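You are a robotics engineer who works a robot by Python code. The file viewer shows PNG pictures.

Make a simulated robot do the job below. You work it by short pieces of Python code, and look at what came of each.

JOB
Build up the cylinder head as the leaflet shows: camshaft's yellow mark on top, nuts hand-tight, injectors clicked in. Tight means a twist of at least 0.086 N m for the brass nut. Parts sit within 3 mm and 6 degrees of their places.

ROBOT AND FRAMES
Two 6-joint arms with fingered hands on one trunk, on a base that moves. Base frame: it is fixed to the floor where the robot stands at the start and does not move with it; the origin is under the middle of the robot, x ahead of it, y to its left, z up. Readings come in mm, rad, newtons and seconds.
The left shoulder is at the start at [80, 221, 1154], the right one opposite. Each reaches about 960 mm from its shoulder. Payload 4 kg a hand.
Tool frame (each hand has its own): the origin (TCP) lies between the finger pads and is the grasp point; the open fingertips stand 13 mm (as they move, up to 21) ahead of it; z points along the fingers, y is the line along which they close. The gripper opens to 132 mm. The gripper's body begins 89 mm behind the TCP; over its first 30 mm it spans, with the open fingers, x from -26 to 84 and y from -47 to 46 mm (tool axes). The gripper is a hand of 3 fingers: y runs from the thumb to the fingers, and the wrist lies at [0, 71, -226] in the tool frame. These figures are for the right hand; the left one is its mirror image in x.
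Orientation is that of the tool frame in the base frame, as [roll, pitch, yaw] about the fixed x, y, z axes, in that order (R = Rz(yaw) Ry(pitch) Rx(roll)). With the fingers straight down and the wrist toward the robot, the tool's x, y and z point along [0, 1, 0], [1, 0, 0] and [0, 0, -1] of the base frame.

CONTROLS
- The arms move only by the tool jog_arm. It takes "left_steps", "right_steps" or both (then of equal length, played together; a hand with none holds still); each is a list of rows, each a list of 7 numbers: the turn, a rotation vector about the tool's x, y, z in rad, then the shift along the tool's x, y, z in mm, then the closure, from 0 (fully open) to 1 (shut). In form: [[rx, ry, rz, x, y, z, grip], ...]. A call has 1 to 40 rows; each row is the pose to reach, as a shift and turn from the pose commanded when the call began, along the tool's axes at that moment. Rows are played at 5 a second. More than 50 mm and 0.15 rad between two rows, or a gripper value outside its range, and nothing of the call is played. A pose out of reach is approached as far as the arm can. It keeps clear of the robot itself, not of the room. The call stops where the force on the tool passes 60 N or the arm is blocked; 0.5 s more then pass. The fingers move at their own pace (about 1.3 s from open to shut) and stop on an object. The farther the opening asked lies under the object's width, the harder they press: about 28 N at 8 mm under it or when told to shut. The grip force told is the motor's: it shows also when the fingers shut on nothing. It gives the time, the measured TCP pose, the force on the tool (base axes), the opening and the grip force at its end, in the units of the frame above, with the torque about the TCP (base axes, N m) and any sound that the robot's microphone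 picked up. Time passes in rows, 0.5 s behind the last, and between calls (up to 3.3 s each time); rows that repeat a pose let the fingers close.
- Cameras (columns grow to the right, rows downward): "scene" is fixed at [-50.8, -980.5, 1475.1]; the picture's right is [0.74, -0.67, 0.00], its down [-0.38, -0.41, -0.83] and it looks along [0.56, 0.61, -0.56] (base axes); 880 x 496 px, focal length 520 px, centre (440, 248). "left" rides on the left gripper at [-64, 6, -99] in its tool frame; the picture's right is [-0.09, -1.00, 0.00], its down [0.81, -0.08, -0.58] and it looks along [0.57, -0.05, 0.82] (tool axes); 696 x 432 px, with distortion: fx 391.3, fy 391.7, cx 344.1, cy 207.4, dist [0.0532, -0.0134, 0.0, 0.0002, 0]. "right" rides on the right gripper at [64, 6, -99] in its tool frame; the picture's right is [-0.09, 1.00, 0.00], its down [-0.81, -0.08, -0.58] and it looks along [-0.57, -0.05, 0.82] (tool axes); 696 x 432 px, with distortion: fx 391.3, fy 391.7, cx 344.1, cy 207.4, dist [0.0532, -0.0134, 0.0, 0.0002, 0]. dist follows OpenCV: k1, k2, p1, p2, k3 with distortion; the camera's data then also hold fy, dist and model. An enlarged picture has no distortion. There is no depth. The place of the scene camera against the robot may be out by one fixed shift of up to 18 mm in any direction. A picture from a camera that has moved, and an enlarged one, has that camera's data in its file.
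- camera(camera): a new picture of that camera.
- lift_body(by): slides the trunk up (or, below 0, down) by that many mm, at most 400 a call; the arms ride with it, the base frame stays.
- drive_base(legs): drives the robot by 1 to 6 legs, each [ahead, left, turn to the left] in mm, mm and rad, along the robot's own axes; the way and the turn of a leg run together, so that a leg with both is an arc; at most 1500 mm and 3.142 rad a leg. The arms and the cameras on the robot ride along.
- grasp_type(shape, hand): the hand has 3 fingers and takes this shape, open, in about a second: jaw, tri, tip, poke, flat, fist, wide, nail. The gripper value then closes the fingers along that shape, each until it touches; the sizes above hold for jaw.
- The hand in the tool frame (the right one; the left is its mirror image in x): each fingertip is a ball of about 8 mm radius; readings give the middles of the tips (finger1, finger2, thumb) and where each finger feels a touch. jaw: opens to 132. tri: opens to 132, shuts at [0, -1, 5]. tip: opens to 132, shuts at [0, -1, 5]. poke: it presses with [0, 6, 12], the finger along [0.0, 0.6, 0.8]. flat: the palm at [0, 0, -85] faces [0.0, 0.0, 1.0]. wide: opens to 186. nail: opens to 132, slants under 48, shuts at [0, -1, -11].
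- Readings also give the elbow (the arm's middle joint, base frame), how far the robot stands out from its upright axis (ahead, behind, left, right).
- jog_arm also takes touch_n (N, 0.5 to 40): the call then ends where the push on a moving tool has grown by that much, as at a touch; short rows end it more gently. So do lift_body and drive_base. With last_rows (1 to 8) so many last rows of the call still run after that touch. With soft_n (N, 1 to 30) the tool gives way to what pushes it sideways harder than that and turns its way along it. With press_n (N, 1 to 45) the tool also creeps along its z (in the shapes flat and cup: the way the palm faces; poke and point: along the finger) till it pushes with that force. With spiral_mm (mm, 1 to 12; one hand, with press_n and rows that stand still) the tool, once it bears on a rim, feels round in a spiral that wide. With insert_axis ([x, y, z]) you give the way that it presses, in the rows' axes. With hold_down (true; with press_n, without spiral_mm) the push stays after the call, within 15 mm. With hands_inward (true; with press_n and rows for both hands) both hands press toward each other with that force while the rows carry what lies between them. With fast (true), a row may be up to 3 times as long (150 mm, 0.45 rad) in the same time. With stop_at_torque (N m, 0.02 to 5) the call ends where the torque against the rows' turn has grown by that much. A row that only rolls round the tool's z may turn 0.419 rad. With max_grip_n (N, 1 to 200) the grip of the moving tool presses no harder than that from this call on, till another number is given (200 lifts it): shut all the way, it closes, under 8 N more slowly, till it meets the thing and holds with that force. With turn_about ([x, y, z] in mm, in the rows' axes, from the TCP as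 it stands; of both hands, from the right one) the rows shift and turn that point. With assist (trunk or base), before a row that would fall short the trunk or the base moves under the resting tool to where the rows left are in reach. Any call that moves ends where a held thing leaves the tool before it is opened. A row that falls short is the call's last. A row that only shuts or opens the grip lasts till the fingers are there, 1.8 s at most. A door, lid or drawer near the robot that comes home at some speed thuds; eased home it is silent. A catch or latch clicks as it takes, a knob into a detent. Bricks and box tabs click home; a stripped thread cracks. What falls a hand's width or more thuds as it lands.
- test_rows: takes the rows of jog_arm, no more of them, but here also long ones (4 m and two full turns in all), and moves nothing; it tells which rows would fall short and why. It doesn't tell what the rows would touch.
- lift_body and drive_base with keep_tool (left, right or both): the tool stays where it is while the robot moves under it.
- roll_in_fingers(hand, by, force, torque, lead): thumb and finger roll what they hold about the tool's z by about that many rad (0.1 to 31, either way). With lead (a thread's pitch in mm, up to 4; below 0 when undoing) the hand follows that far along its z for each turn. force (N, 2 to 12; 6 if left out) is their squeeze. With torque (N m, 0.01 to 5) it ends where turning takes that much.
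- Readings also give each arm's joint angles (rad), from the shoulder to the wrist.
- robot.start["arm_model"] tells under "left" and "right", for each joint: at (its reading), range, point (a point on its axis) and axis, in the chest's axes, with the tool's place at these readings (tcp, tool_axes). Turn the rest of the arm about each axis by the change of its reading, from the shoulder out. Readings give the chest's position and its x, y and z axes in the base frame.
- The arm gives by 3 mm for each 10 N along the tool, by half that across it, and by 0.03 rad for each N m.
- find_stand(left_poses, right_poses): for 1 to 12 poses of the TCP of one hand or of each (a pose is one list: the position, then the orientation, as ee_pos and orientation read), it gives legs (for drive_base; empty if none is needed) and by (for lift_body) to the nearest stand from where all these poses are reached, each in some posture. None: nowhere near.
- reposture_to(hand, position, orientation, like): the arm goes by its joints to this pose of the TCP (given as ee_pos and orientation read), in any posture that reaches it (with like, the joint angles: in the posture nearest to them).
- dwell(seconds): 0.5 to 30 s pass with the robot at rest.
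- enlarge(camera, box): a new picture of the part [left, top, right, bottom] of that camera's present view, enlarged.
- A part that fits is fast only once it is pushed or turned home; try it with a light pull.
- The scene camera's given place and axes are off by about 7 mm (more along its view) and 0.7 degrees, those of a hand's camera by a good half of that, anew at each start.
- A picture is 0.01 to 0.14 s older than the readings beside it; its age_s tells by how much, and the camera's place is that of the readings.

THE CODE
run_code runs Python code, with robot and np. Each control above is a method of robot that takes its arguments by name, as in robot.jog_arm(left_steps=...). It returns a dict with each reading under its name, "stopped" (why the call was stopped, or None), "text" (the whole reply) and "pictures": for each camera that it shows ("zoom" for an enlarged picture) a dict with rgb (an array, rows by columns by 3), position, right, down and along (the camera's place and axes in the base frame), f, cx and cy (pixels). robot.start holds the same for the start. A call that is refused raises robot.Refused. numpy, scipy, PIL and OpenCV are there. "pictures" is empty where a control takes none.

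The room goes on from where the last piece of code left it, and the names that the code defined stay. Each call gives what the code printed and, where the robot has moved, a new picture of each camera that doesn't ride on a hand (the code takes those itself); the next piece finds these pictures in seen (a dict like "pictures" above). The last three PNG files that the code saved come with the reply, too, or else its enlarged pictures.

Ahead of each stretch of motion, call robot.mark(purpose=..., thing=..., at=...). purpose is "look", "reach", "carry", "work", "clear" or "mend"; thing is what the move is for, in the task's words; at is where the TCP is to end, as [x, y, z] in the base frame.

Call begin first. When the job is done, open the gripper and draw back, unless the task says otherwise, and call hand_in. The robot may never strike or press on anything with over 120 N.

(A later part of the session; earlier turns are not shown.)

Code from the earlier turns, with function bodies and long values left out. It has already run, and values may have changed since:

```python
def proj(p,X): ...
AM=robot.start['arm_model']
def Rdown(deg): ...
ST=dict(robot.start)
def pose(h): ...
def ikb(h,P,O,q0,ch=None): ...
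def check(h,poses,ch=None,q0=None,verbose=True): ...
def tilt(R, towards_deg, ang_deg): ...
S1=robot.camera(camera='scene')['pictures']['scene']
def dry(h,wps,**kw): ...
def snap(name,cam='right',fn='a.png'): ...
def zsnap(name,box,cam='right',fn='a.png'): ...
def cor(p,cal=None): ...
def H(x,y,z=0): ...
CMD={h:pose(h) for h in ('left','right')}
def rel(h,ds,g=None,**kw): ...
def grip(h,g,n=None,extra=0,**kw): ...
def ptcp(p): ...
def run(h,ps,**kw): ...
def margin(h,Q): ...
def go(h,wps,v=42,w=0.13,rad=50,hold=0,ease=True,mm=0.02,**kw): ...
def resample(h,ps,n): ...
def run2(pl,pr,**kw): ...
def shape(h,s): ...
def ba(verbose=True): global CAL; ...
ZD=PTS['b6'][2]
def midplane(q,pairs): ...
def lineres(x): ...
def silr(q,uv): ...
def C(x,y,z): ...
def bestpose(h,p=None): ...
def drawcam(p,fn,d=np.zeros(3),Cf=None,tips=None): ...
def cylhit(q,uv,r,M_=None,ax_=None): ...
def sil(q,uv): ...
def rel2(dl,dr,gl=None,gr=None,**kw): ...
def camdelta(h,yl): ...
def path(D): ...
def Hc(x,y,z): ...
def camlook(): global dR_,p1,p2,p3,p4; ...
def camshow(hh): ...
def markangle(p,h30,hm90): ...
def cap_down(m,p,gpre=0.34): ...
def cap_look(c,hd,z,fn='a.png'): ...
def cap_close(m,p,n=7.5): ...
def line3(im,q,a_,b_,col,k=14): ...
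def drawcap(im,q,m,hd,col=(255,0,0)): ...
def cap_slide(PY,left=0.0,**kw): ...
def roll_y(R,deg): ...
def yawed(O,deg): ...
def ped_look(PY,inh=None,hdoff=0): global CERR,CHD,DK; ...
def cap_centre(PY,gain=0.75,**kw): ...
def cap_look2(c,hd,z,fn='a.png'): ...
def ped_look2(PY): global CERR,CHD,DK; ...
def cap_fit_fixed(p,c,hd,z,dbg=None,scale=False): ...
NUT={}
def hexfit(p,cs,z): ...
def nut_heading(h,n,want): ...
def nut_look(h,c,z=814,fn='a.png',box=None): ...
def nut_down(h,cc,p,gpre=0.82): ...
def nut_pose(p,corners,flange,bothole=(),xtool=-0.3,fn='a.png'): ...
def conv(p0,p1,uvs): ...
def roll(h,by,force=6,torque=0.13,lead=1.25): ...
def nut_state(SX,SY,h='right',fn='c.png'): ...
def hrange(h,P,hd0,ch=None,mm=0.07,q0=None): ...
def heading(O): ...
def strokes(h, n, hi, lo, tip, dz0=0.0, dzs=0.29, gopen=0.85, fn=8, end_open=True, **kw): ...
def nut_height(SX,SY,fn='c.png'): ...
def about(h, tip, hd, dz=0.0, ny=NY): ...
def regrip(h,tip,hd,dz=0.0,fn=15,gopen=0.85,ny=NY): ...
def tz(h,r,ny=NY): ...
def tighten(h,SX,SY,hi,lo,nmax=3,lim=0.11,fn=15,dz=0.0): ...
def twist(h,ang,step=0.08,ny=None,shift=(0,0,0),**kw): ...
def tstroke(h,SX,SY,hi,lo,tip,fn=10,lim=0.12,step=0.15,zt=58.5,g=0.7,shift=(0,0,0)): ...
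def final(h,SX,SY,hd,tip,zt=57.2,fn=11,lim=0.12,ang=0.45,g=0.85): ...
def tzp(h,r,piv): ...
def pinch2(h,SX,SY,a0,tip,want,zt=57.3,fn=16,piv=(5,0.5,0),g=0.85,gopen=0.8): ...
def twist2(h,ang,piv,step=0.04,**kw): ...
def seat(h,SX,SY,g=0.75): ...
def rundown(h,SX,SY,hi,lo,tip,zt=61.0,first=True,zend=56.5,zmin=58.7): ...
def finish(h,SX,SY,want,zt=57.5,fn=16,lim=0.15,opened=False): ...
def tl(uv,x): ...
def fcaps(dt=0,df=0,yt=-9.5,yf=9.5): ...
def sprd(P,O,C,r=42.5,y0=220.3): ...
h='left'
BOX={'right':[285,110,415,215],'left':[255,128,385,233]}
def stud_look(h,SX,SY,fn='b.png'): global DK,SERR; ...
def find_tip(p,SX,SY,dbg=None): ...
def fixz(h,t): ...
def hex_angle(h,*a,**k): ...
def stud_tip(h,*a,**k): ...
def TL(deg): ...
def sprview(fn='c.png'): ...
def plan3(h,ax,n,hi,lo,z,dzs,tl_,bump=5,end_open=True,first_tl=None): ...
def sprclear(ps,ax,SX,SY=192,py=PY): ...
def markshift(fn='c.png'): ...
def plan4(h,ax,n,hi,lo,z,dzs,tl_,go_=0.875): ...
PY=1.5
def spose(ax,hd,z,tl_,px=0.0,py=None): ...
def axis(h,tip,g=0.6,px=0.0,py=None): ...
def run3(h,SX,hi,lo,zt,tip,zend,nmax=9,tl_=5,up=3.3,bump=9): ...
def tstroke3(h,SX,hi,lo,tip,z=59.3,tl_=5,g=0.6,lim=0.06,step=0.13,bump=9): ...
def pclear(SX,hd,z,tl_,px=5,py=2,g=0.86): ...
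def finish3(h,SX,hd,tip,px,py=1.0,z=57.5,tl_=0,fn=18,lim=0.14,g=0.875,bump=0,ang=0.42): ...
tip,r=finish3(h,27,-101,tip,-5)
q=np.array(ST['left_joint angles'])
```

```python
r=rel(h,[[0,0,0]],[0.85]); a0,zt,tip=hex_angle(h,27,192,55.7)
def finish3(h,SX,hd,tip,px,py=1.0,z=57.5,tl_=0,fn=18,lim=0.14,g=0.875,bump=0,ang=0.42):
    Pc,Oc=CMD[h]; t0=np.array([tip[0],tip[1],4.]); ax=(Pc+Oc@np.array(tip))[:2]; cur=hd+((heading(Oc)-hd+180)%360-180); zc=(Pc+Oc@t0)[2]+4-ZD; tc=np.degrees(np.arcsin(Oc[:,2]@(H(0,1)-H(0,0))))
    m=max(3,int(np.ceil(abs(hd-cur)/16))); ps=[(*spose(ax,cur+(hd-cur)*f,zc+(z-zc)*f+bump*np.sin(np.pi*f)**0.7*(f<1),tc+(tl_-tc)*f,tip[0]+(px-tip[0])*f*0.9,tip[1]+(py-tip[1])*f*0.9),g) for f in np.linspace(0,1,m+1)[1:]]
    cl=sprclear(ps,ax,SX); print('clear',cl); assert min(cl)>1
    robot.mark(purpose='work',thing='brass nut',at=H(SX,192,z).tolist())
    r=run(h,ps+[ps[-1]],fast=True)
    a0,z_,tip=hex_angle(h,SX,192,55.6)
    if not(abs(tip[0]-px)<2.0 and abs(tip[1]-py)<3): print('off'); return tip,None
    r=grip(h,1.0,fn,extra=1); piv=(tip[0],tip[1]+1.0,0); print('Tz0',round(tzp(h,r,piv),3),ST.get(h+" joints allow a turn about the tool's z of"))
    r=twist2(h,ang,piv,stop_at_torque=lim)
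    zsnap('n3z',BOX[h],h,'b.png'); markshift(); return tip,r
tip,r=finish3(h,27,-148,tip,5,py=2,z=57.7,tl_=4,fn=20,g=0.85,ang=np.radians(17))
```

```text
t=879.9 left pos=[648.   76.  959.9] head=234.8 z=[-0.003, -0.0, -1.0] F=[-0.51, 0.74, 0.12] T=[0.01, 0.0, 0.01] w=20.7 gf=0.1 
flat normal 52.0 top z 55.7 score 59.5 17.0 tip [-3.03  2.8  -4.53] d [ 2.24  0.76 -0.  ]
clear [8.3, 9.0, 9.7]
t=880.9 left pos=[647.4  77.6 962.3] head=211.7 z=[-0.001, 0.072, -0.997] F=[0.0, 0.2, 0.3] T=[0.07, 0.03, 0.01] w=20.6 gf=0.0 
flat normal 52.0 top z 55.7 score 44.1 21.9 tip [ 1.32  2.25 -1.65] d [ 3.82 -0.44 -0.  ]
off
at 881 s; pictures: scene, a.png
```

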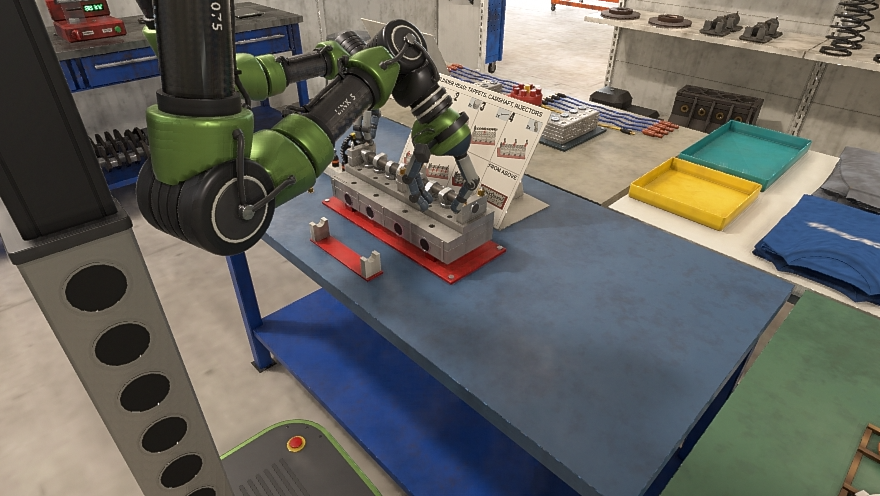

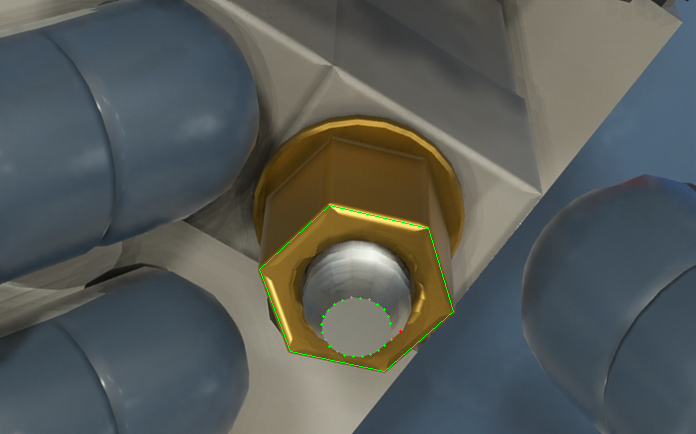

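```python
D=CMD[h][1]@np.array([-3.0,0,1.3]); r=rel(h,[D,D])
a0,z_,tip=hex_angle(h,27,192,55.6)
if 3.3<tip[0]<7:
    r=grip(h,1.0,20,extra=1); piv=(tip[0],tip[1]+1.0,0); print('Tz0',round(tzp(h,r,piv),3),ST.get(h+" joints allow a turn about the tool's z of"))
    r=twist2(h,np.radians(17),piv,stop_at_torque=0.14)
    zsnap('n3z',BOX[h],h,'b.png'); markshift()
```

```text
t=881.5 left pos=[642.9  79.4 960.5] head=211.9 z=[0.001, 0.07, -0.998] F=[0.4, 0.6, 0.5] T=[-0.01, 0.0, 0.02] w=20.6 gf=0.0 
flat normal 52.0 top z 55.7 score 48.2 19.4 tip [ 4.51  1.05 -3.93] d [ 2.94 -1.67 -0.  ]
t=883.3 left pos=[645.5  78.8 959.8] head=212.1 z=[-0.004, 0.066, -0.998] F=[1.49, -0.75, -0.31] T=[-0.18, 0.08, 0.1] w=7.0 gf=20.0 
    {'left_touch': [None, [7.3, 15.3, 15.5], [1.1, -4.1, 1.9]]}
[[-11.6, -1.8, 0.5], [11.9, 15.6, 5.8], [0.5, -10.6, 2.8]]
Tz0 0.093 [0.175, -2.094]
t=884.5 left pos=[646.1  78.1 960.8] head=207.9 z=[-0.005, 0.057, -0.998] F=[3.9, 0.1, -0.7] T=[-0.24, 0.11, 0.14] w=6.1 gf=20.0 STOP: stopped in row 4 (left hand): the torque grew by the amount asked; the commanded pose is now the measured one
    {'left_touch': [None, [7.6, 15.5, 15.0], [1.5, -5.0, 2.3]]}
Tz 0.12 [[-11.9, -4.3, -1.1], [11.9, 15.6, 5.8], [0.4, -9.6, 3.3]]
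mark (1011, 333, 159)
at 885 s; pictures: scene, a.png, b.png, c.png
```

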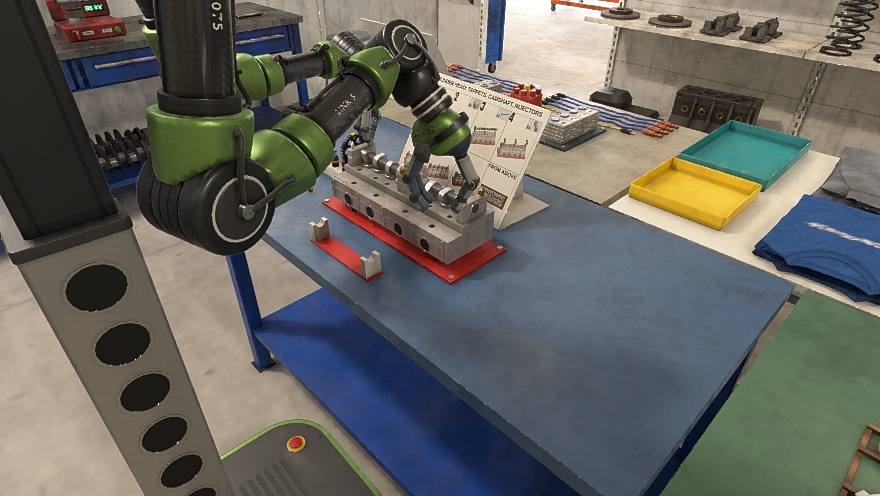

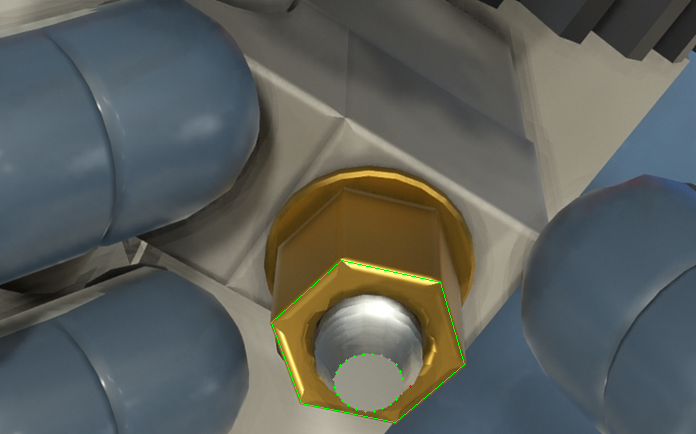

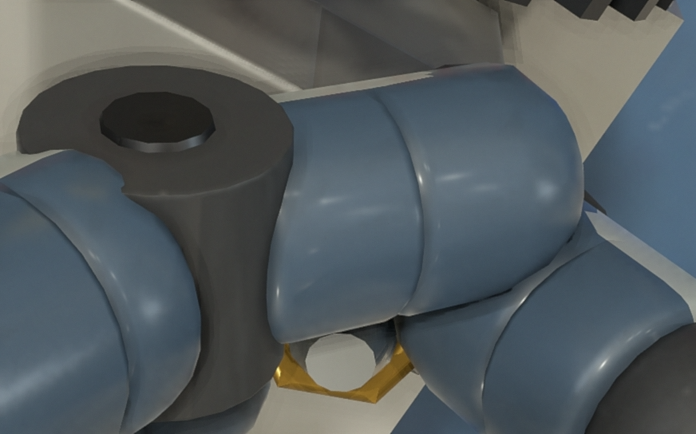

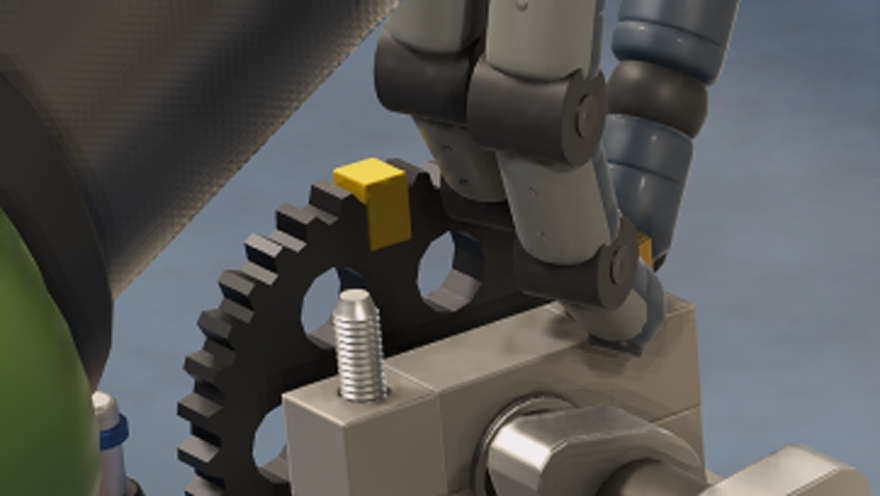

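```python
robot.mark(purpose='mend',thing='brass nut',at=H(27,192,58).tolist())
r=rel(h,[[0,0,0],[0,0,2]],[0.85,0.85]); a0,zt,tip=hex_angle(h,27,192,55.7)
tip,r=finish3(h,27,a0+24.5+1-180,tip,-5.6,py=1,z=57.5,tl_=0,fn=24,lim=0.125,g=0.87,bump=2,ang=np.radians(16))
```

```text
t=886.8 left pos=[646.3  79.  961.4] head=207.6 z=[-0.002, 0.065, -0.998] F=[-0.8, -0.3, 0.7] T=[-0.01, 0.02, -0.03] w=20.5 gf=0.1 
flat normal 51.0 top z 55.7 score 41.1 21.5 tip [ 3.27  2.04 -2.32] d [ 3.61 -2.75 -0.  ]
clear [10.5, 8.7, 6.7, 3.9]
t=888.4 left pos=[650.7  73.2 960.4] head=256.4 z=[0.004, 0.005, -1.0] F=[0.3, -0.1, 0.6] T=[-0.02, 0.02, 0.0] w=17.1 gf=0.1 
flat normal 51.0 top z 55.7 score 70.2 20.4 tip [-4.98 -0.03 -4.71] d [ 1.04 -0.34 -0.  ]
t=889.9 left pos=[651.2  77.1 958.5] head=256.3 z=[0.0, 0.005, -1.0] F=[1.28, 1.12, 0.5] T=[-0.04, 0.02, 0.02] w=4.7 gf=24.9 
    {'left_touch': [[-10.0, 7.9, 5.7], None, [-1.1, -4.1, 3.0]]}
[[-12.2, 11.6, 5.4], [12.5, -3.2, 0.3], [-0.2, -9.3, 3.3]]
Tz0 0.025 [1.047, -1.396]
t=892.7 left pos=[650.6  73.8 961. ] head=241.5 z=[0.001, -0.001, -1.0] F=[1.4, 1.1, 0.3] T=[-0.04, 0.03, 0.12] w=4.7 gf=24.2 STOP: stopped in row 7 (left hand): the torque grew by the amount asked; the commanded pose is now the measured one
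    {'left_touch': [[-9.8, 8.6, 5.9], None, [0.0, -3.5, 3.5]]}
Tz 0.127 [[-12.3, 12.9, 4.6], [12.5, -3.2, 0.3], [-0.2, -9.3, 3.3]]
mark (996, 333, 159)
at 893 s; pictures: scene, a.png, b.png, c.png
```

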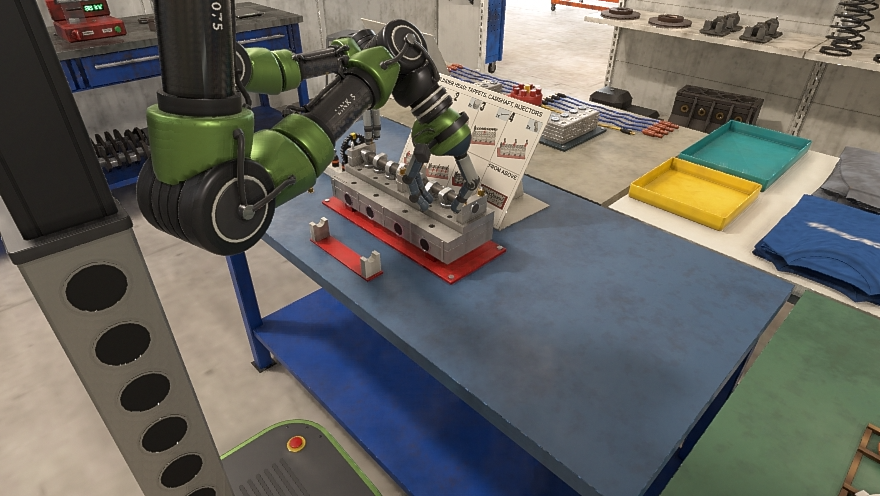

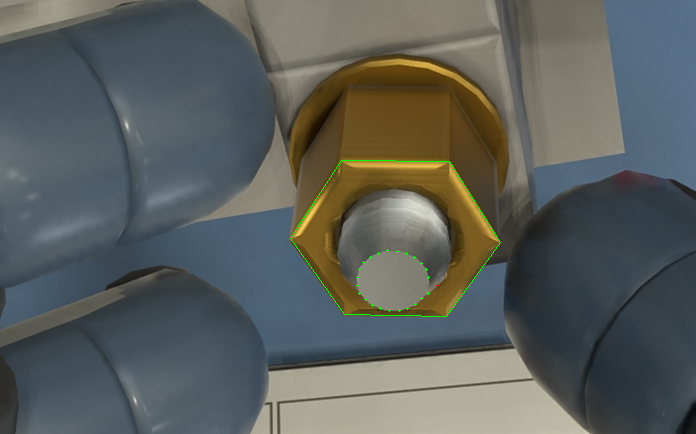

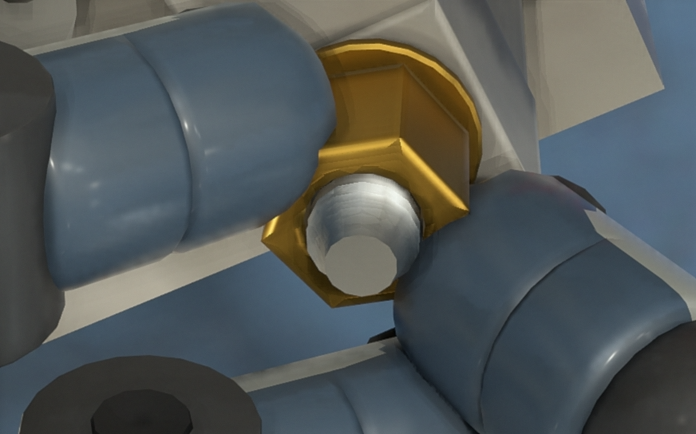

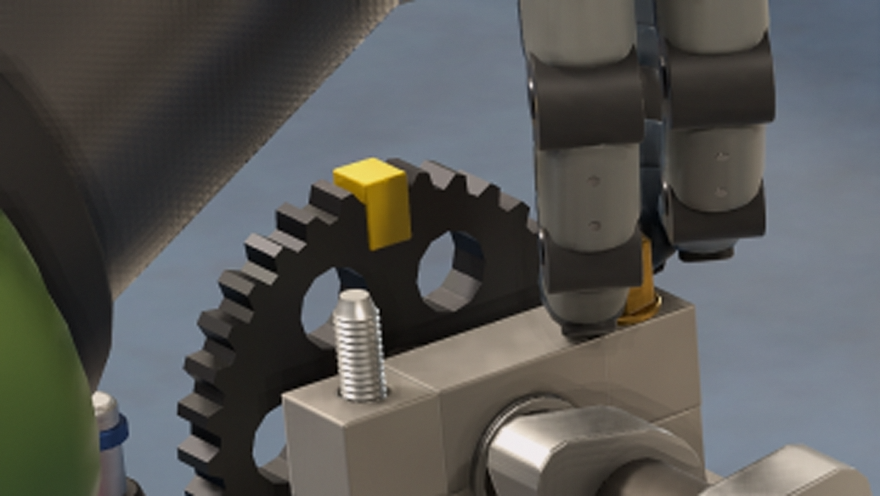

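```python
robot.mark(purpose='clear',thing='brass nut',at=H(27,192,62).tolist())
r=rel(h,[[0,0,0],[0,0,3]],[0.86,0.86])
P,O=CMD[h]; hd=nut_heading(h,'n4',-105); On=Rdown(hd); c=NUT['n4'][0]; NT=np.array([-0.3,0.8,1.3]); Pn=c-On@NT
wps=[(P+[0,0,38],O,0.85),(P+[-75,50,50],Rdown(-112),0.8),(Pn+[5,-10,120],On,0.76),(Pn+[0,0,25],On,0.75)]
ps,Q=dry(h,wps,v=42,rad=22); print(hd,margin(h,Q),sprclear(ps,H(27,192)[:2],27))
assert min(sprclear(ps,H(27,192)[:2],27))>6
robot.mark(purpose='reach',thing='brass nut',at=(Pn+[0,0,25]).tolist())
r=go(h,wps,v=42,rad=22)
cc,p=nut_look(h,c); markshift()
```

```text
t=894.5 left pos=[652.3  72.8 964.4] head=241.2 z=[0.001, 0.0, -1.0] F=[0.1, 0.9, -1.0] T=[-0.02, 0.01, 0.01] w=18.5 gf=0.1 
left rows 10 ikerr 0.0 qmin [ 0.03 -0.01  1.19 -0.71 -1.38 -2.11] qmax [ 0.35  0.22  1.7  -0.6  -0.94 -1.83] low elbow [ 190.    6. 1207.]
{'table': (27, 'fing', 9), 'head': (44, 'fing', 7), 'ped1': (1, 'fing', 0), 'cam': (15, 'fing', 0), 'spr': (5, 'thumb', 0)}
-103.76165690262377 [1.51 1.15 0.86 2.15 0.62 0.9 ] [20.2, 27.3, 31.2, 32.6, 26.3, 34.5, 44.2, 49.3, 57.4, 62.4]
t=897.0 left pos=[520.  198.1 838.9] head=256.4 z=[-0.0, -0.002, -1.0] F=[-0.2, 0.4, 0.0] T=[0.01, -0.04, 0.0] w=31.1 gf=0.0 
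nut [522.74 195.8  814.  ] r 4.27 0.02 in tool [ 0.9   0.5  24.88]
mark (1068, 334, 158)
at 897 s; pictures: scene, a.png, c.png
```

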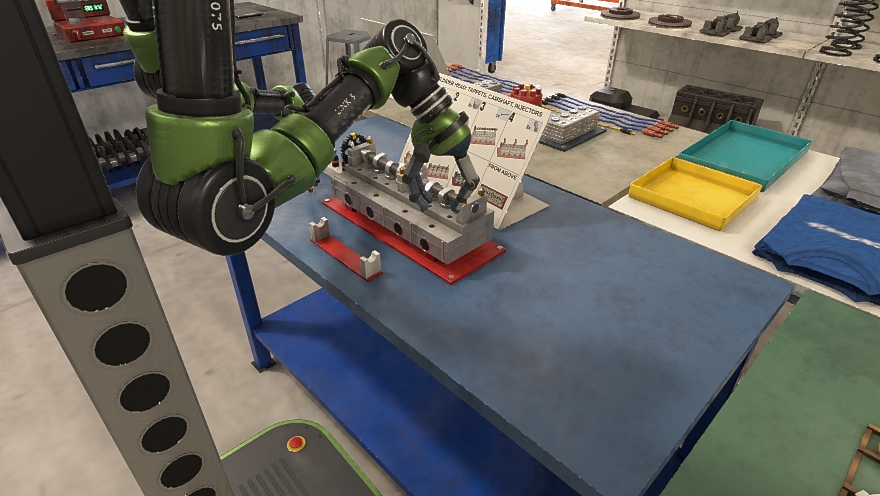

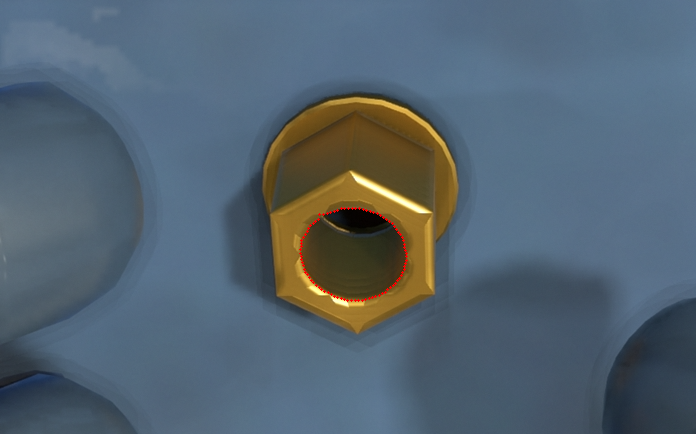

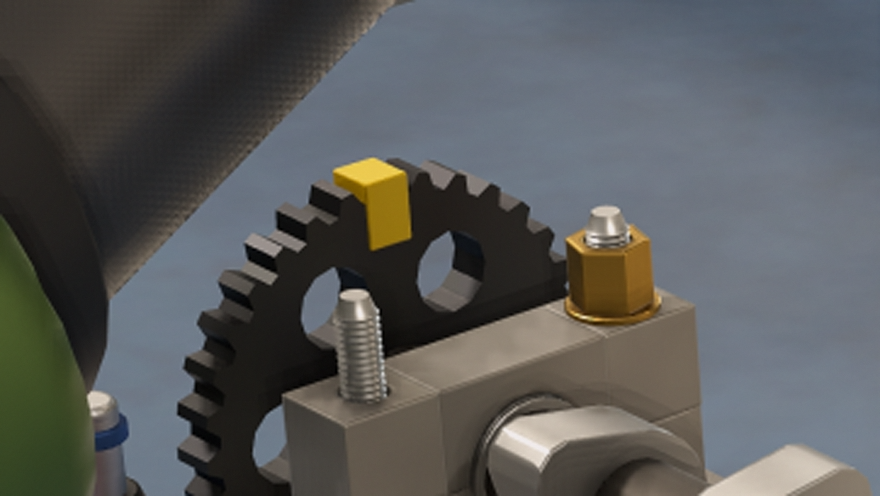

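```python
snap('L_inj1','left','b.png')
robot.mark(purpose='reach',thing='brass nut',at=(cc-On@NT).tolist())
nut_down(h,cc,p); cc,p=nut_look(h,cc)
```

```text
t=898.3 left pos=[522.8 198.3 815.7] head=256.4 z=[-0.0, -0.002, -1.0] F=[0.8, 0.4, 0.9] T=[0.01, 0.02, 0.02] w=23.0 gf=0.1 
nut [521.69 195.64 814.  ] r 4.25 0.02 in tool [-1.39 -0.65  1.21]
at 898 s; pictures: scene, b.png, a.png
```

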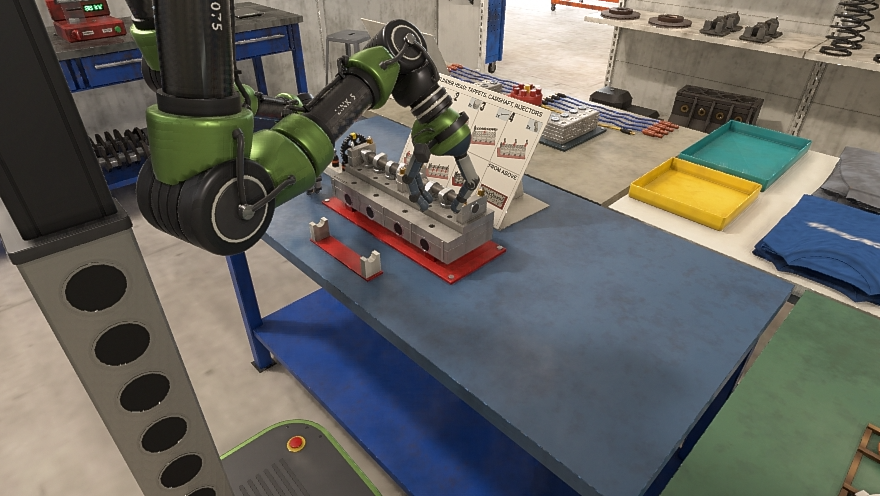

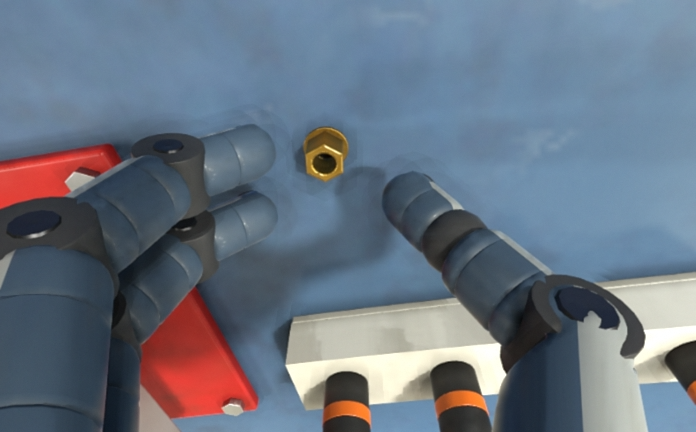

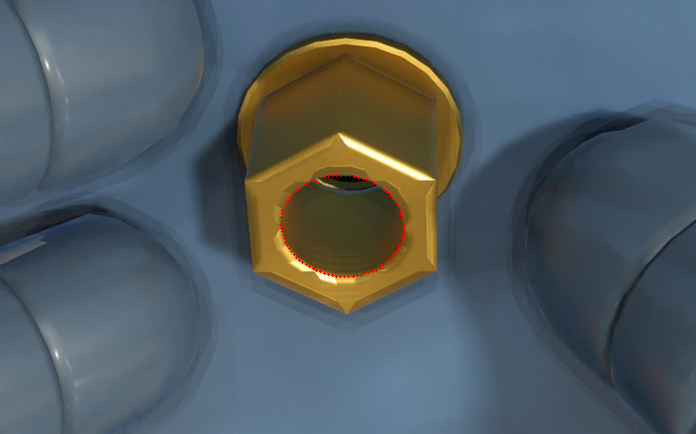

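```python
robot.mark(purpose='carry',thing='brass nut',at=H(-27,192,83).tolist())
D=CMD[h][1]@np.array([-0.5,-0.7,0])+[0,0,-0.6]
r=rel(h,[D,D,D],[0.86,1,1],max_grip_n=5); print(ST['left_fingertips'])
cc,p=nut_look(h,cc,box=BOX[h]); P,O=ptcp(p); NTOP=O.T@(cc-P); NAX=np.array([0,0,-1.])
P,O=CMD[h]; Os=Rdown(-72); Ps=H(-27,192,61+9)-Os@(NTOP-12.5*NAX)
wps=[(P+[0,0,30],O,1),(P+[0,-30,150],Rdown(-92),1),(Ps+[-55,25,22],Rdown(-84),1),(Ps+[0,0,12],Rdown(-77),1),(Ps,Os,1)]
ps,Q=dry(h,wps,v=38,rad=25); print(margin(h,Q),sprclear(ps,H(-27,192)[:2],-27))
```

```text
t=900.0 left pos=[522.1 197.4 814.7] head=256.4 z=[-0.002, -0.001, -1.0] F=[-0.1, 0.19, 0.88] T=[-0.01, 0.03, 0.02] w=2.4 gf=4.8 
    {'left_touch': [[-6.1, 7.3, 6.8], [5.9, 6.9, 7.7], [0.5, -3.5, 4.3]]}
[[-11.8, 9.7, 5.1], [12.7, 9.1, 5.0], [0.5, -9.7, 3.9]]
nut [521.1 193.  814. ] r 4.23 0.08 in tool [-0.73  1.67  0.33]
left rows 10 ikerr 0.0 qmin [ 0.02 -0.01  1.13 -0.73 -1.81 -1.85] qmax [ 0.36  0.21  1.69 -0.67 -0.91 -1.4 ] low elbow [ 190.    4. 1209.]
{'table': (19, 'fing', 0), 'head': (55, 'fing', 1), 'ped1': (6, 'fing', 9), 'cam': (20, 'fing', 9), 'spr': (12, 'thumb', 9), 'rack': (57, 'body', 0)}
[1.51 1.14 0.87 2.13 0.2  1.15] [69.2, 54.1, 46.6, 44.4, 44.8, 43.4, 43.7, 32.3, 20.5, 17.0]
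at 900 s; pictures: scene, a.png
```

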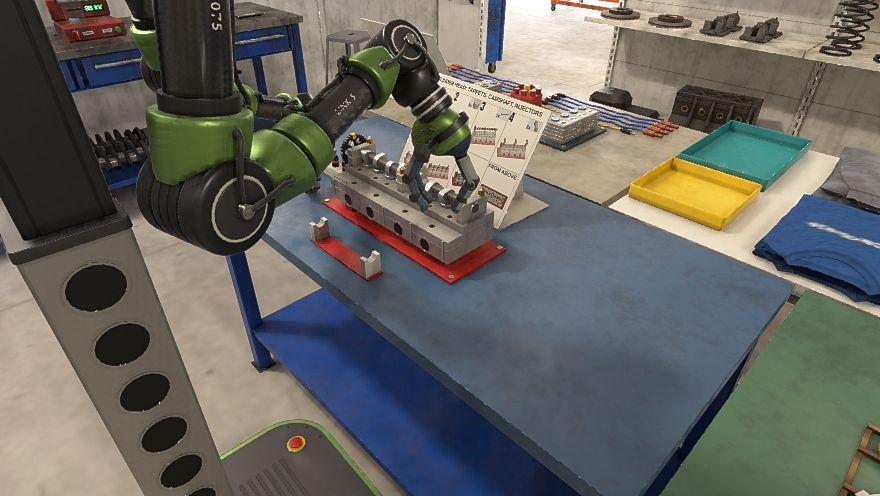

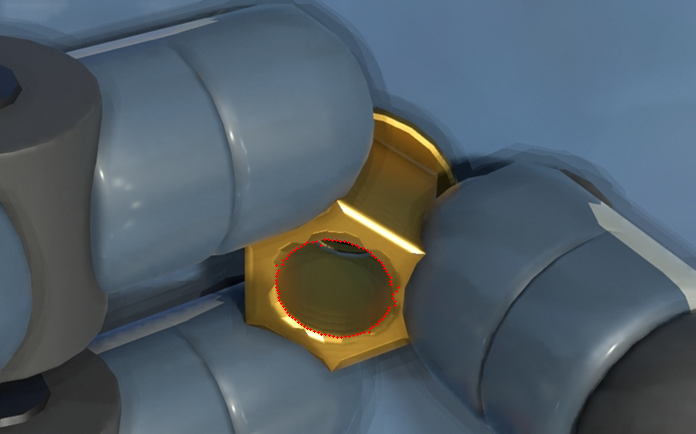

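```python
NTOP,NAX=nut_pose(p,[(246,246),(338,200),(424,254),(409,343),(333,371),(247,322)],[(374,112),(400,119),(425,137),(445,160),(456,183)],xtool=-0.6,fn='c.png')
robot.mark(purpose='carry',thing='brass nut',at=Ps.tolist())
r=go(h,wps,v=38,rad=25)
stud_look(h,-27,192); zsnap('n',[255,110,385,215],h,'a.png')
uv=proj(cor(S1),H(-27,192,60)); zsnap('s',[uv[0]-14,uv[1]-9,uv[0]+14,uv[1]+7],'scene','c.png')
```

```text
top in tool [-0.72  1.74 -0.09] bottom in tool [-0.13  1.   13.87] axis [-0.05 -0.04  1.  ] tilt 3.7 res 2.2
t=902.5 left pos=[592.   75.7 985.2] head=288.0 z=[-0.0, 0.005, -1.0] F=[1.2, -0.4, 0.1] T=[0.0, -0.02, 0.02] w=1.7 gf=4.7 
    {'left_touch': [[-6.7, 6.6, 6.6], [5.8, 6.3, 5.9], [-0.5, -2.8, 5.5]]}
track [ 0.76 -1.06 -1.29] inliers 35 / 37
nut bottom rel. stud tip [ 1.76 -0.45  8.54]
at 903 s; pictures: scene, b.png, a.png, c.png
```

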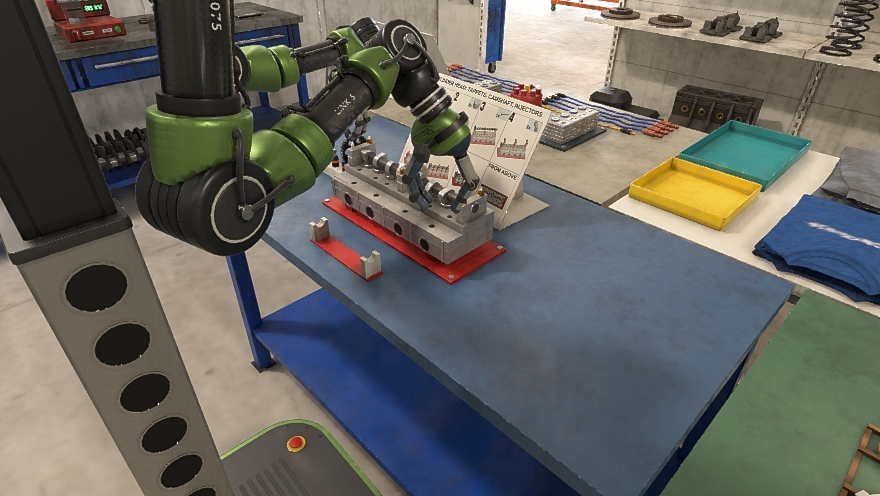

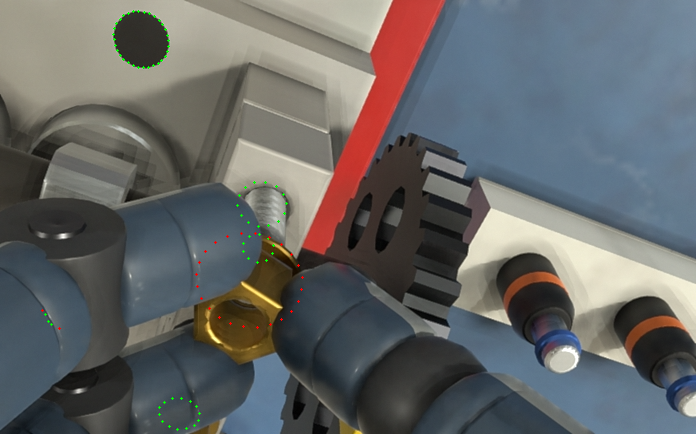

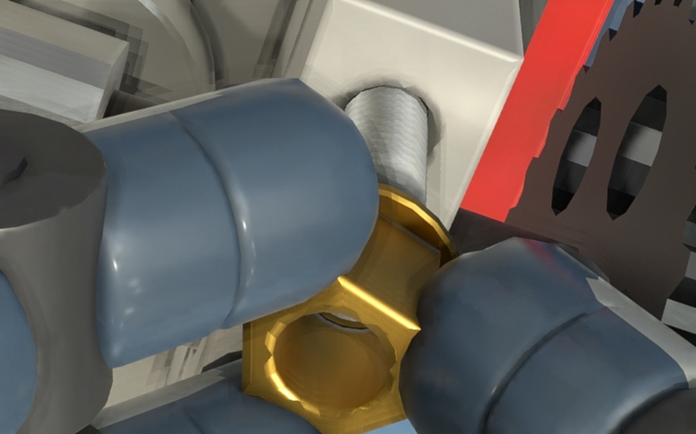

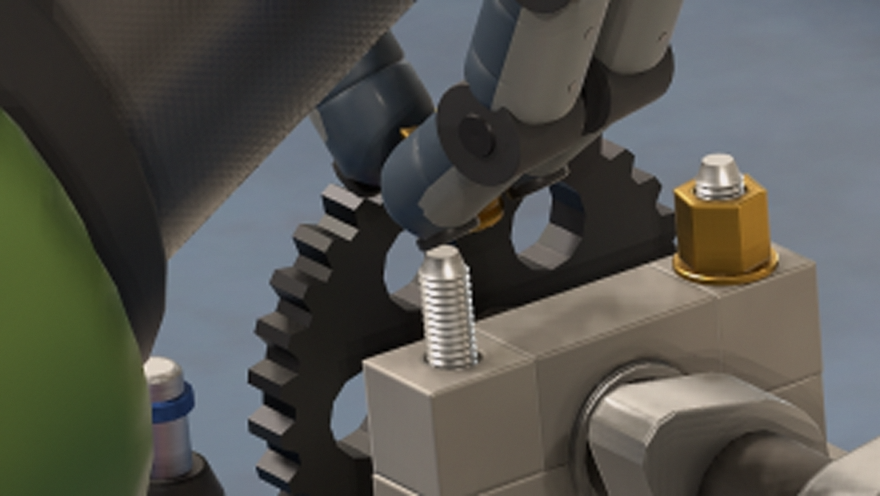

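```python
tip=seat(h,-27,192,g=0.65); markshift()
```

```text
t=903.4 left pos=[591.1  76.8 980.4] head=287.9 z=[-0.0, 0.005, -1.0] F=[0.4, 0.1, 0.1] T=[-0.01, 0.04, -0.02] w=1.7 gf=4.6 
    {'left_touch': [[-6.4, 7.4, 6.4], [5.7, 5.8, 6.4], [0.4, -2.4, 5.0]]}
track [-0.94 -1.98 -2.78] inliers 32 / 33
nut bottom rel. stud tip [ 0.96 -0.13  4.58]
t=905.6 left pos=[590.5  76.1 965.4] head=287.9 z=[-0.002, 0.003, -1.0] F=[0.2, 1.7, 0.2] T=[-0.02, -0.01, -0.01] w=0.0 gf=4.5 STOP: stopped in row 8 (left hand): the force on the tool changed by as much as was asked; the commanded pose now lies on the row's line, as far along as the tool got
    {'left_touch': [[-5.6, 6.8, 11.2], [6.6, 6.9, 11.1], [-0.3, -4.5, 5.4]]}
stud tip in tool [0.61 3.15 2.26] d [ 1.3 -0.6 -0. ] 21.1
mark (955, 333, 158)
at 906 s; pictures: scene, b.png, a.png, c.png
```

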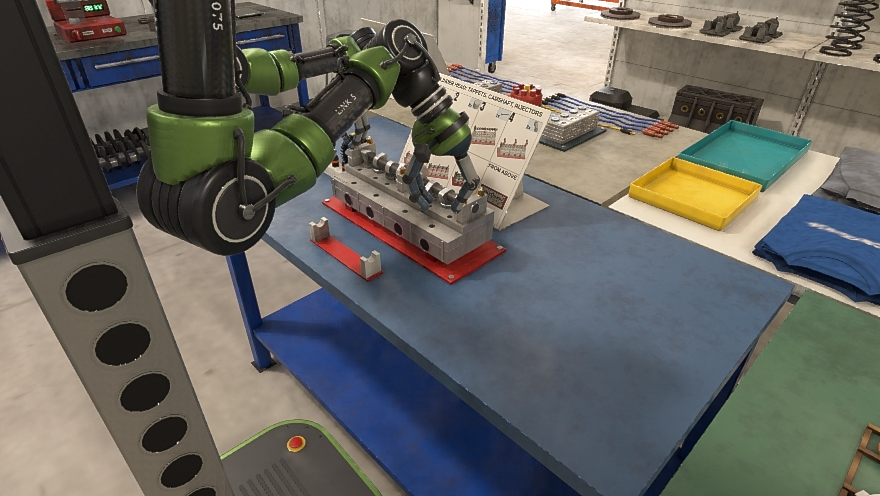

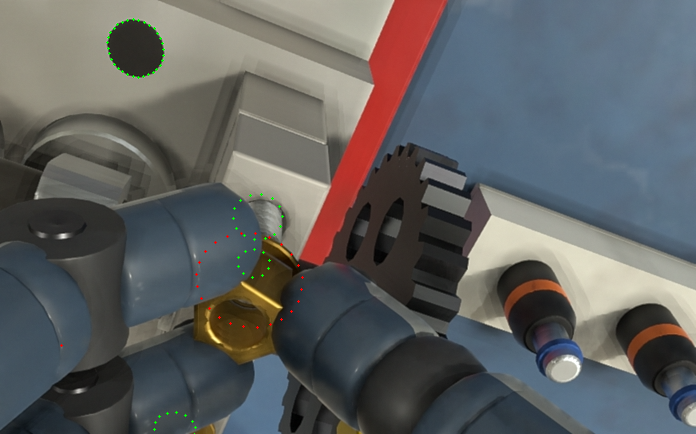

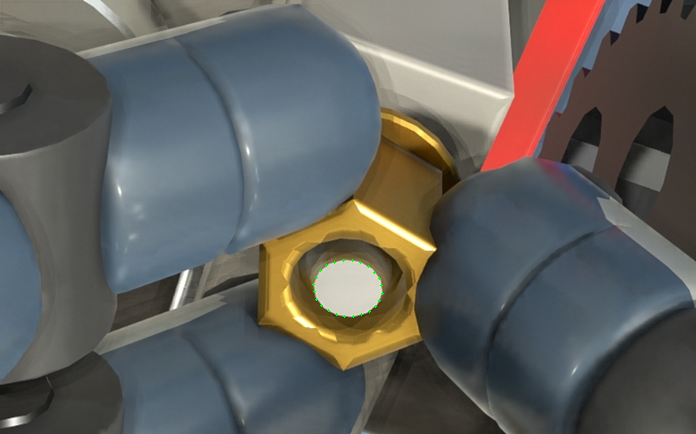

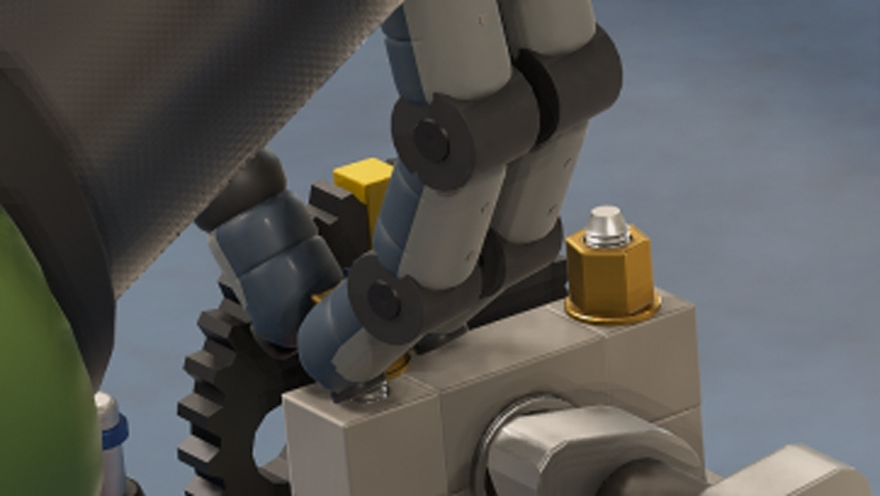

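```python
ax=axis(h,tip,0.5); ps=plan3(h,ax,3,-54,-160,63.2,0.4,5,bump=9); cl=sprclear(ps,ax,-27,py=PY); print(len(ps),cl); e,Q=check(h,ps); print(margin(h,Q))
assert min(cl)>2.3 and margin(h,Q).min()>0.03
robot.mark(purpose='work',thing='brass nut',at=H(-27,192,61).tolist())
r=run(h,ps,fast=True,max_grip_n=7)
a0,zt,tip=hex_angle(h,-27,192,59.9); markshift()
```

```text
37 [4.4, 2.8, 3.2, 5.7, 11.1, 11.9, 12.6, 7.6, 5.3, 5.1, 6.5, 8.2, 8.2, 10.6, 8.7, 6.1, 4.8, 5.3, 8.2, 13.2, 12.3, 14.1, 8.6, 6.0, 5.6, 6.6, 8.1, 8.1, 10.4, 8.5, 5.9, 4.5, 5.1, 8.1, 13.0, 12.2, 14.1]
left rows 37 ikerr 0.0 qmin [-0.03 -0.03  1.28 -0.78 -1.94 -2.89] qmax [ 0.14  0.27  1.66 -0.16 -0.95 -1.06] low elbow [ 185.   -2. 1206.]
[1.73 1.13 0.91 2.08 0.06 0.11]
t=916.5 left pos=[591.6  72.5 967.4] head=199.8 z=[-0.003, 0.087, -0.996] F=[0.2, -1.1, 0.7] T=[0.0, 0.0, 0.0] w=15.5 gf=0.1 
flat normal 18.0 top z 59.6 score 55.4 19.6 tip [1.07 1.28 3.35] d [ 3.86 -1.38 -0.  ]
mark (787, 333, 158)
at 916 s; pictures: scene, a.png, c.png
```

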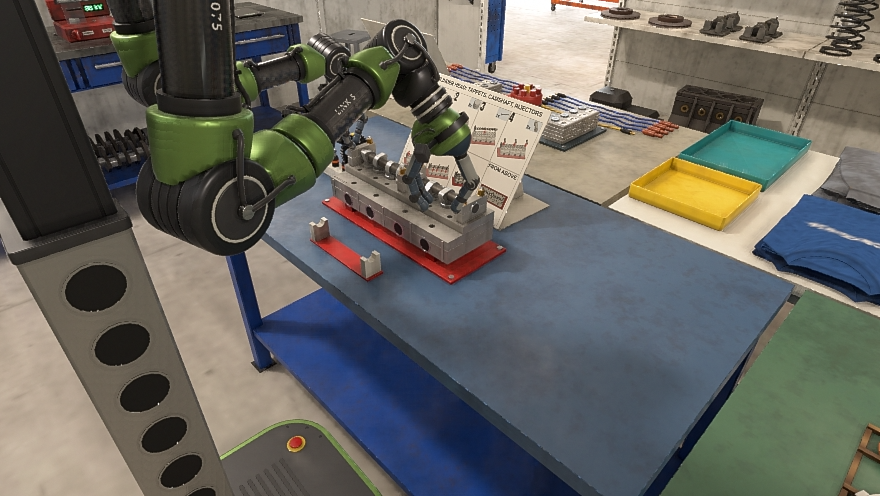

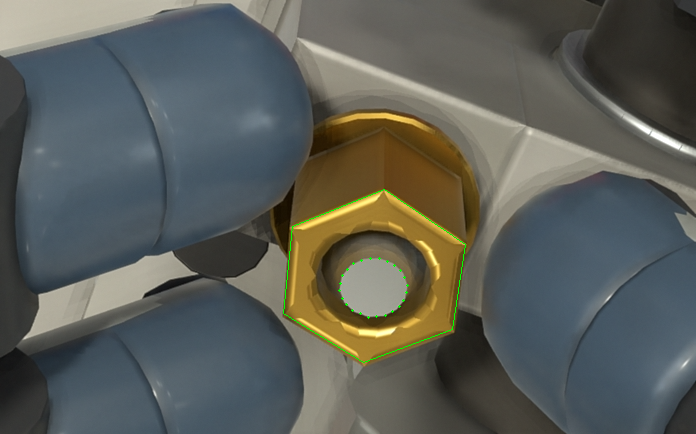

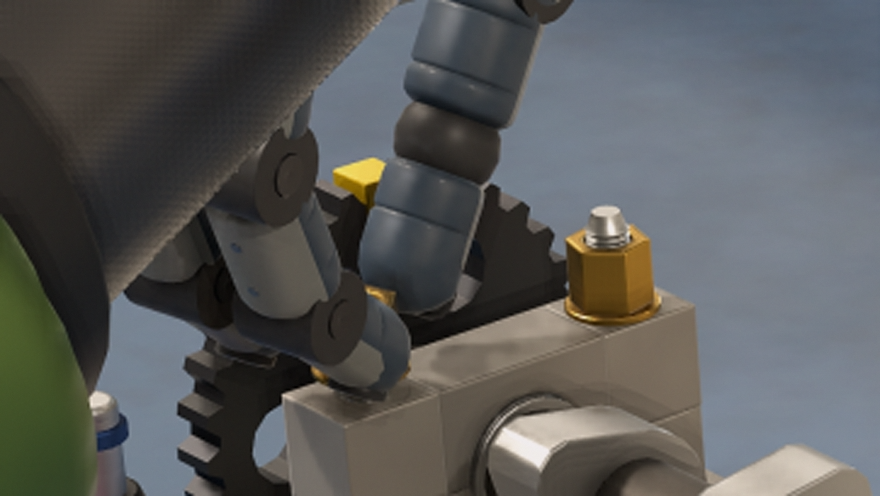

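```python
a0,zt,tip=run3(h,-27,-53,-160,zt,tip,56.15,nmax=7,up=3.2)
```

```text
n 2 z 62.6 clear 4.2 ax [-0.3 -1.3]
t=924.7 left pos=[593.7  72.9 966. ] head=199.9 z=[0.003, 0.088, -0.996] F=[-0.3, 0.6, 0.2] T=[0.01, 0.0, -0.01] w=13.7 gf=0.2 
flat normal 23.0 top z 59.2 score 59.3 21.1 tip [-1.12  1.91  0.59] d [ 3.42 -1.32 -0.  ]
mark (916, 333, 159)
n 2 z 62.2 clear 4.0 ax [-0.1 -1. ]
t=933.0 left pos=[592.2  73.4 963.4] head=200.0 z=[-0.003, 0.087, -0.996] F=[0.3, 0.9, 0.1] T=[0.01, 0.03, 0.03] w=14.6 gf=0.1 
flat normal 52.0 top z 58.2 score 45.7 17.7 tip [-0.04  0.52 -0.1 ] d [ 1.98 -1.47 -0.  ]
mark (955, 333, 158)
n 2 z 61.2 clear 3.5 ax [ 0.4 -0.9]
t=941.5 left pos=[593.2  73.4 964.5] head=199.9 z=[-0.004, 0.09, -0.996] F=[-0.2, 0.0, -0.1] T=[-0.04, 0.01, 0.02] w=14.0 gf=0.1 
flat normal 30.0 top z 57.6 score 64.5 20.7 tip [-0.81  1.82 -0.96] d [ 2.22 -1.78 -0.  ]
mark (964, 333, 159)
n 2 z 60.6 clear 3.3 ax [ 0.2 -0.9]
t=949.4 left pos=[594.1  73.2 963.6] head=200.1 z=[-0.001, 0.088, -0.996] F=[0.0, 0.5, -0.2] T=[0.0, 0.01, 0.04] w=15.9 gf=0.0 
flat normal 28.0 top z 56.9 score 57.2 22.9 tip [-0.03  1.58 -1.08] d [ 2.06 -0.21 -0.  ]
mark (963, 333, 159)
n 2 z 59.9 clear 2.9 ax [ 0.6 -1.3]
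t=957.9 left pos=[592.4  72.  963.2] head=199.9 z=[-0.002, 0.086, -0.996] F=[0.7, 0.5, -0.8] T=[-0.01, -0.02, 0.0] w=12.7 gf=0.1 
flat normal 19.0 top z 56.4 score 60.8 20.1 tip [-1.57  0.85 -1.53] d [ 3.05 -0.46 -0.  ]
mark (975, 335, 159)
n 1 z 59.4 clear 2.8 ax [ 0.4 -0.7]
t=962.7 left pos=[594.   72.7 962.7] head=200.1 z=[-0.001, 0.087, -0.996] F=[-0.4, -0.3, -0.7] T=[-0.02, -0.01, -0.03] w=16.2 gf=0.0 
flat normal 29.0 top z 55.8 score 49.7 23.3 tip [ 0.47  2.14 -0.55] d [ 3.18 -2.79 -0.  ]
mark (961, 333, 159)
at 963 s; pictures: scene, a.png, c.png
```

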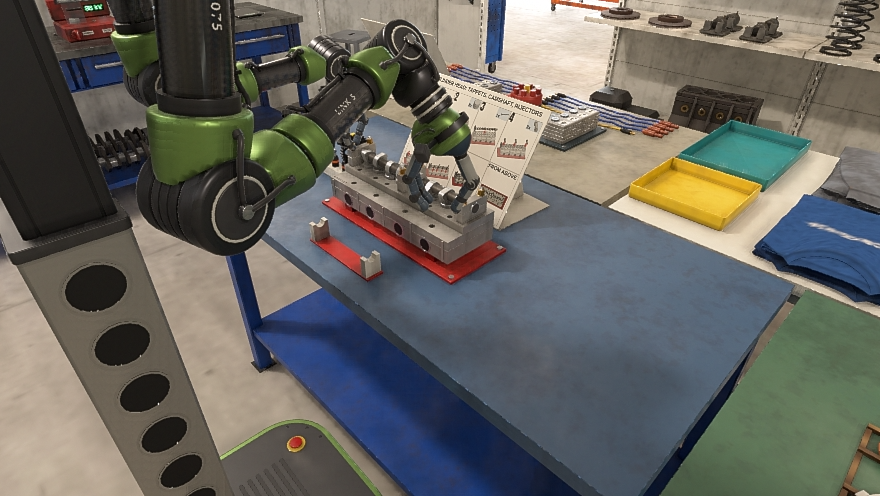

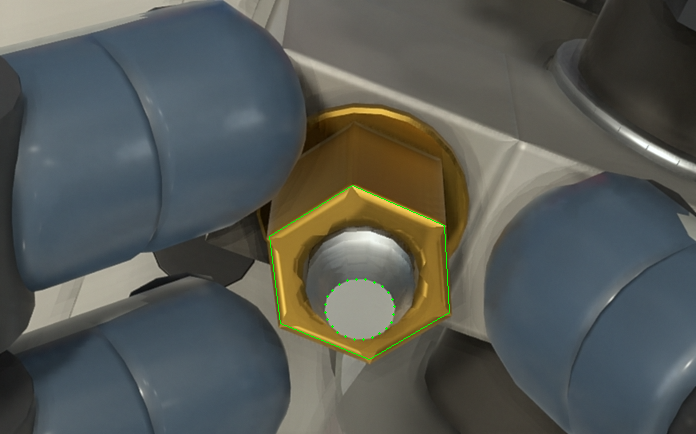

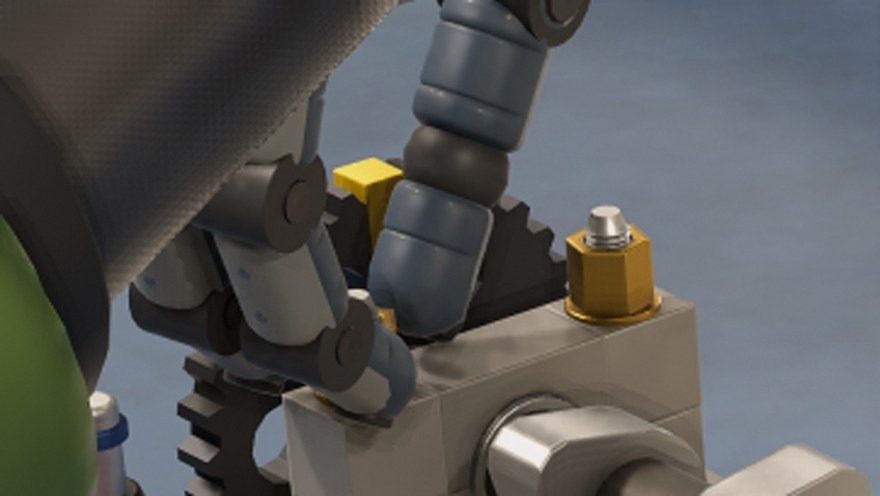

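```python
r=tstroke3(h,-27,-53,-160,tip,lim=0.05)
hd_=heading(pose(h)[1]); r=rel(h,[[0,0,0]],[0.88]) if (hd_>-85 or hd_<-140) else None
if r is not None: a0,zt,tip=hex_angle(h,-27,192,55.7)
```

```text
t=965.1 left pos=[589.7  74.9 960.5] head=307.2 z=[-0.009, 0.084, -0.996] F=[0.1, -0.35, -0.09] T=[0.01, 0.01, -0.02] w=8.3 gf=5.3 
    {'left_touch': [[-6.3, 5.8, 5.1], [7.0, 8.1, 4.4], [2.5, -4.7, 3.3]]}
t=968.6 left pos=[594.7  73.3 961.9] head=199.8 z=[-0.005, 0.087, -0.996] F=[0.3, 2.7, -0.5] T=[0.01, -0.02, 0.01] w=4.6 gf=7.4 
    {'left_touch': [[-7.0, 4.6, 4.3], [5.7, 8.2, 9.1], [0.6, -4.9, 3.8]]}
Tz 0.014 [[-11.9, 9.1, 5.7], [11.9, 10.2, 4.7], [0.1, -10.9, 4.2]]
  clear 2.8 Tz before -0.02
mark (864, 343, 159)
t=969.7 left pos=[593.8  71.  961.5] head=199.9 z=[-0.005, 0.085, -0.996] F=[0.21, 1.41, -0.45] T=[-0.01, -0.01, -0.02] w=14.8 gf=0.2 
flat normal 36.0 top z 55.7 score 60.2 21.2 tip [-2.55  1.55 -3.29] d [ 3.01 -0.33 -0.  ]
at 970 s; pictures: scene, c.png, a.png
```

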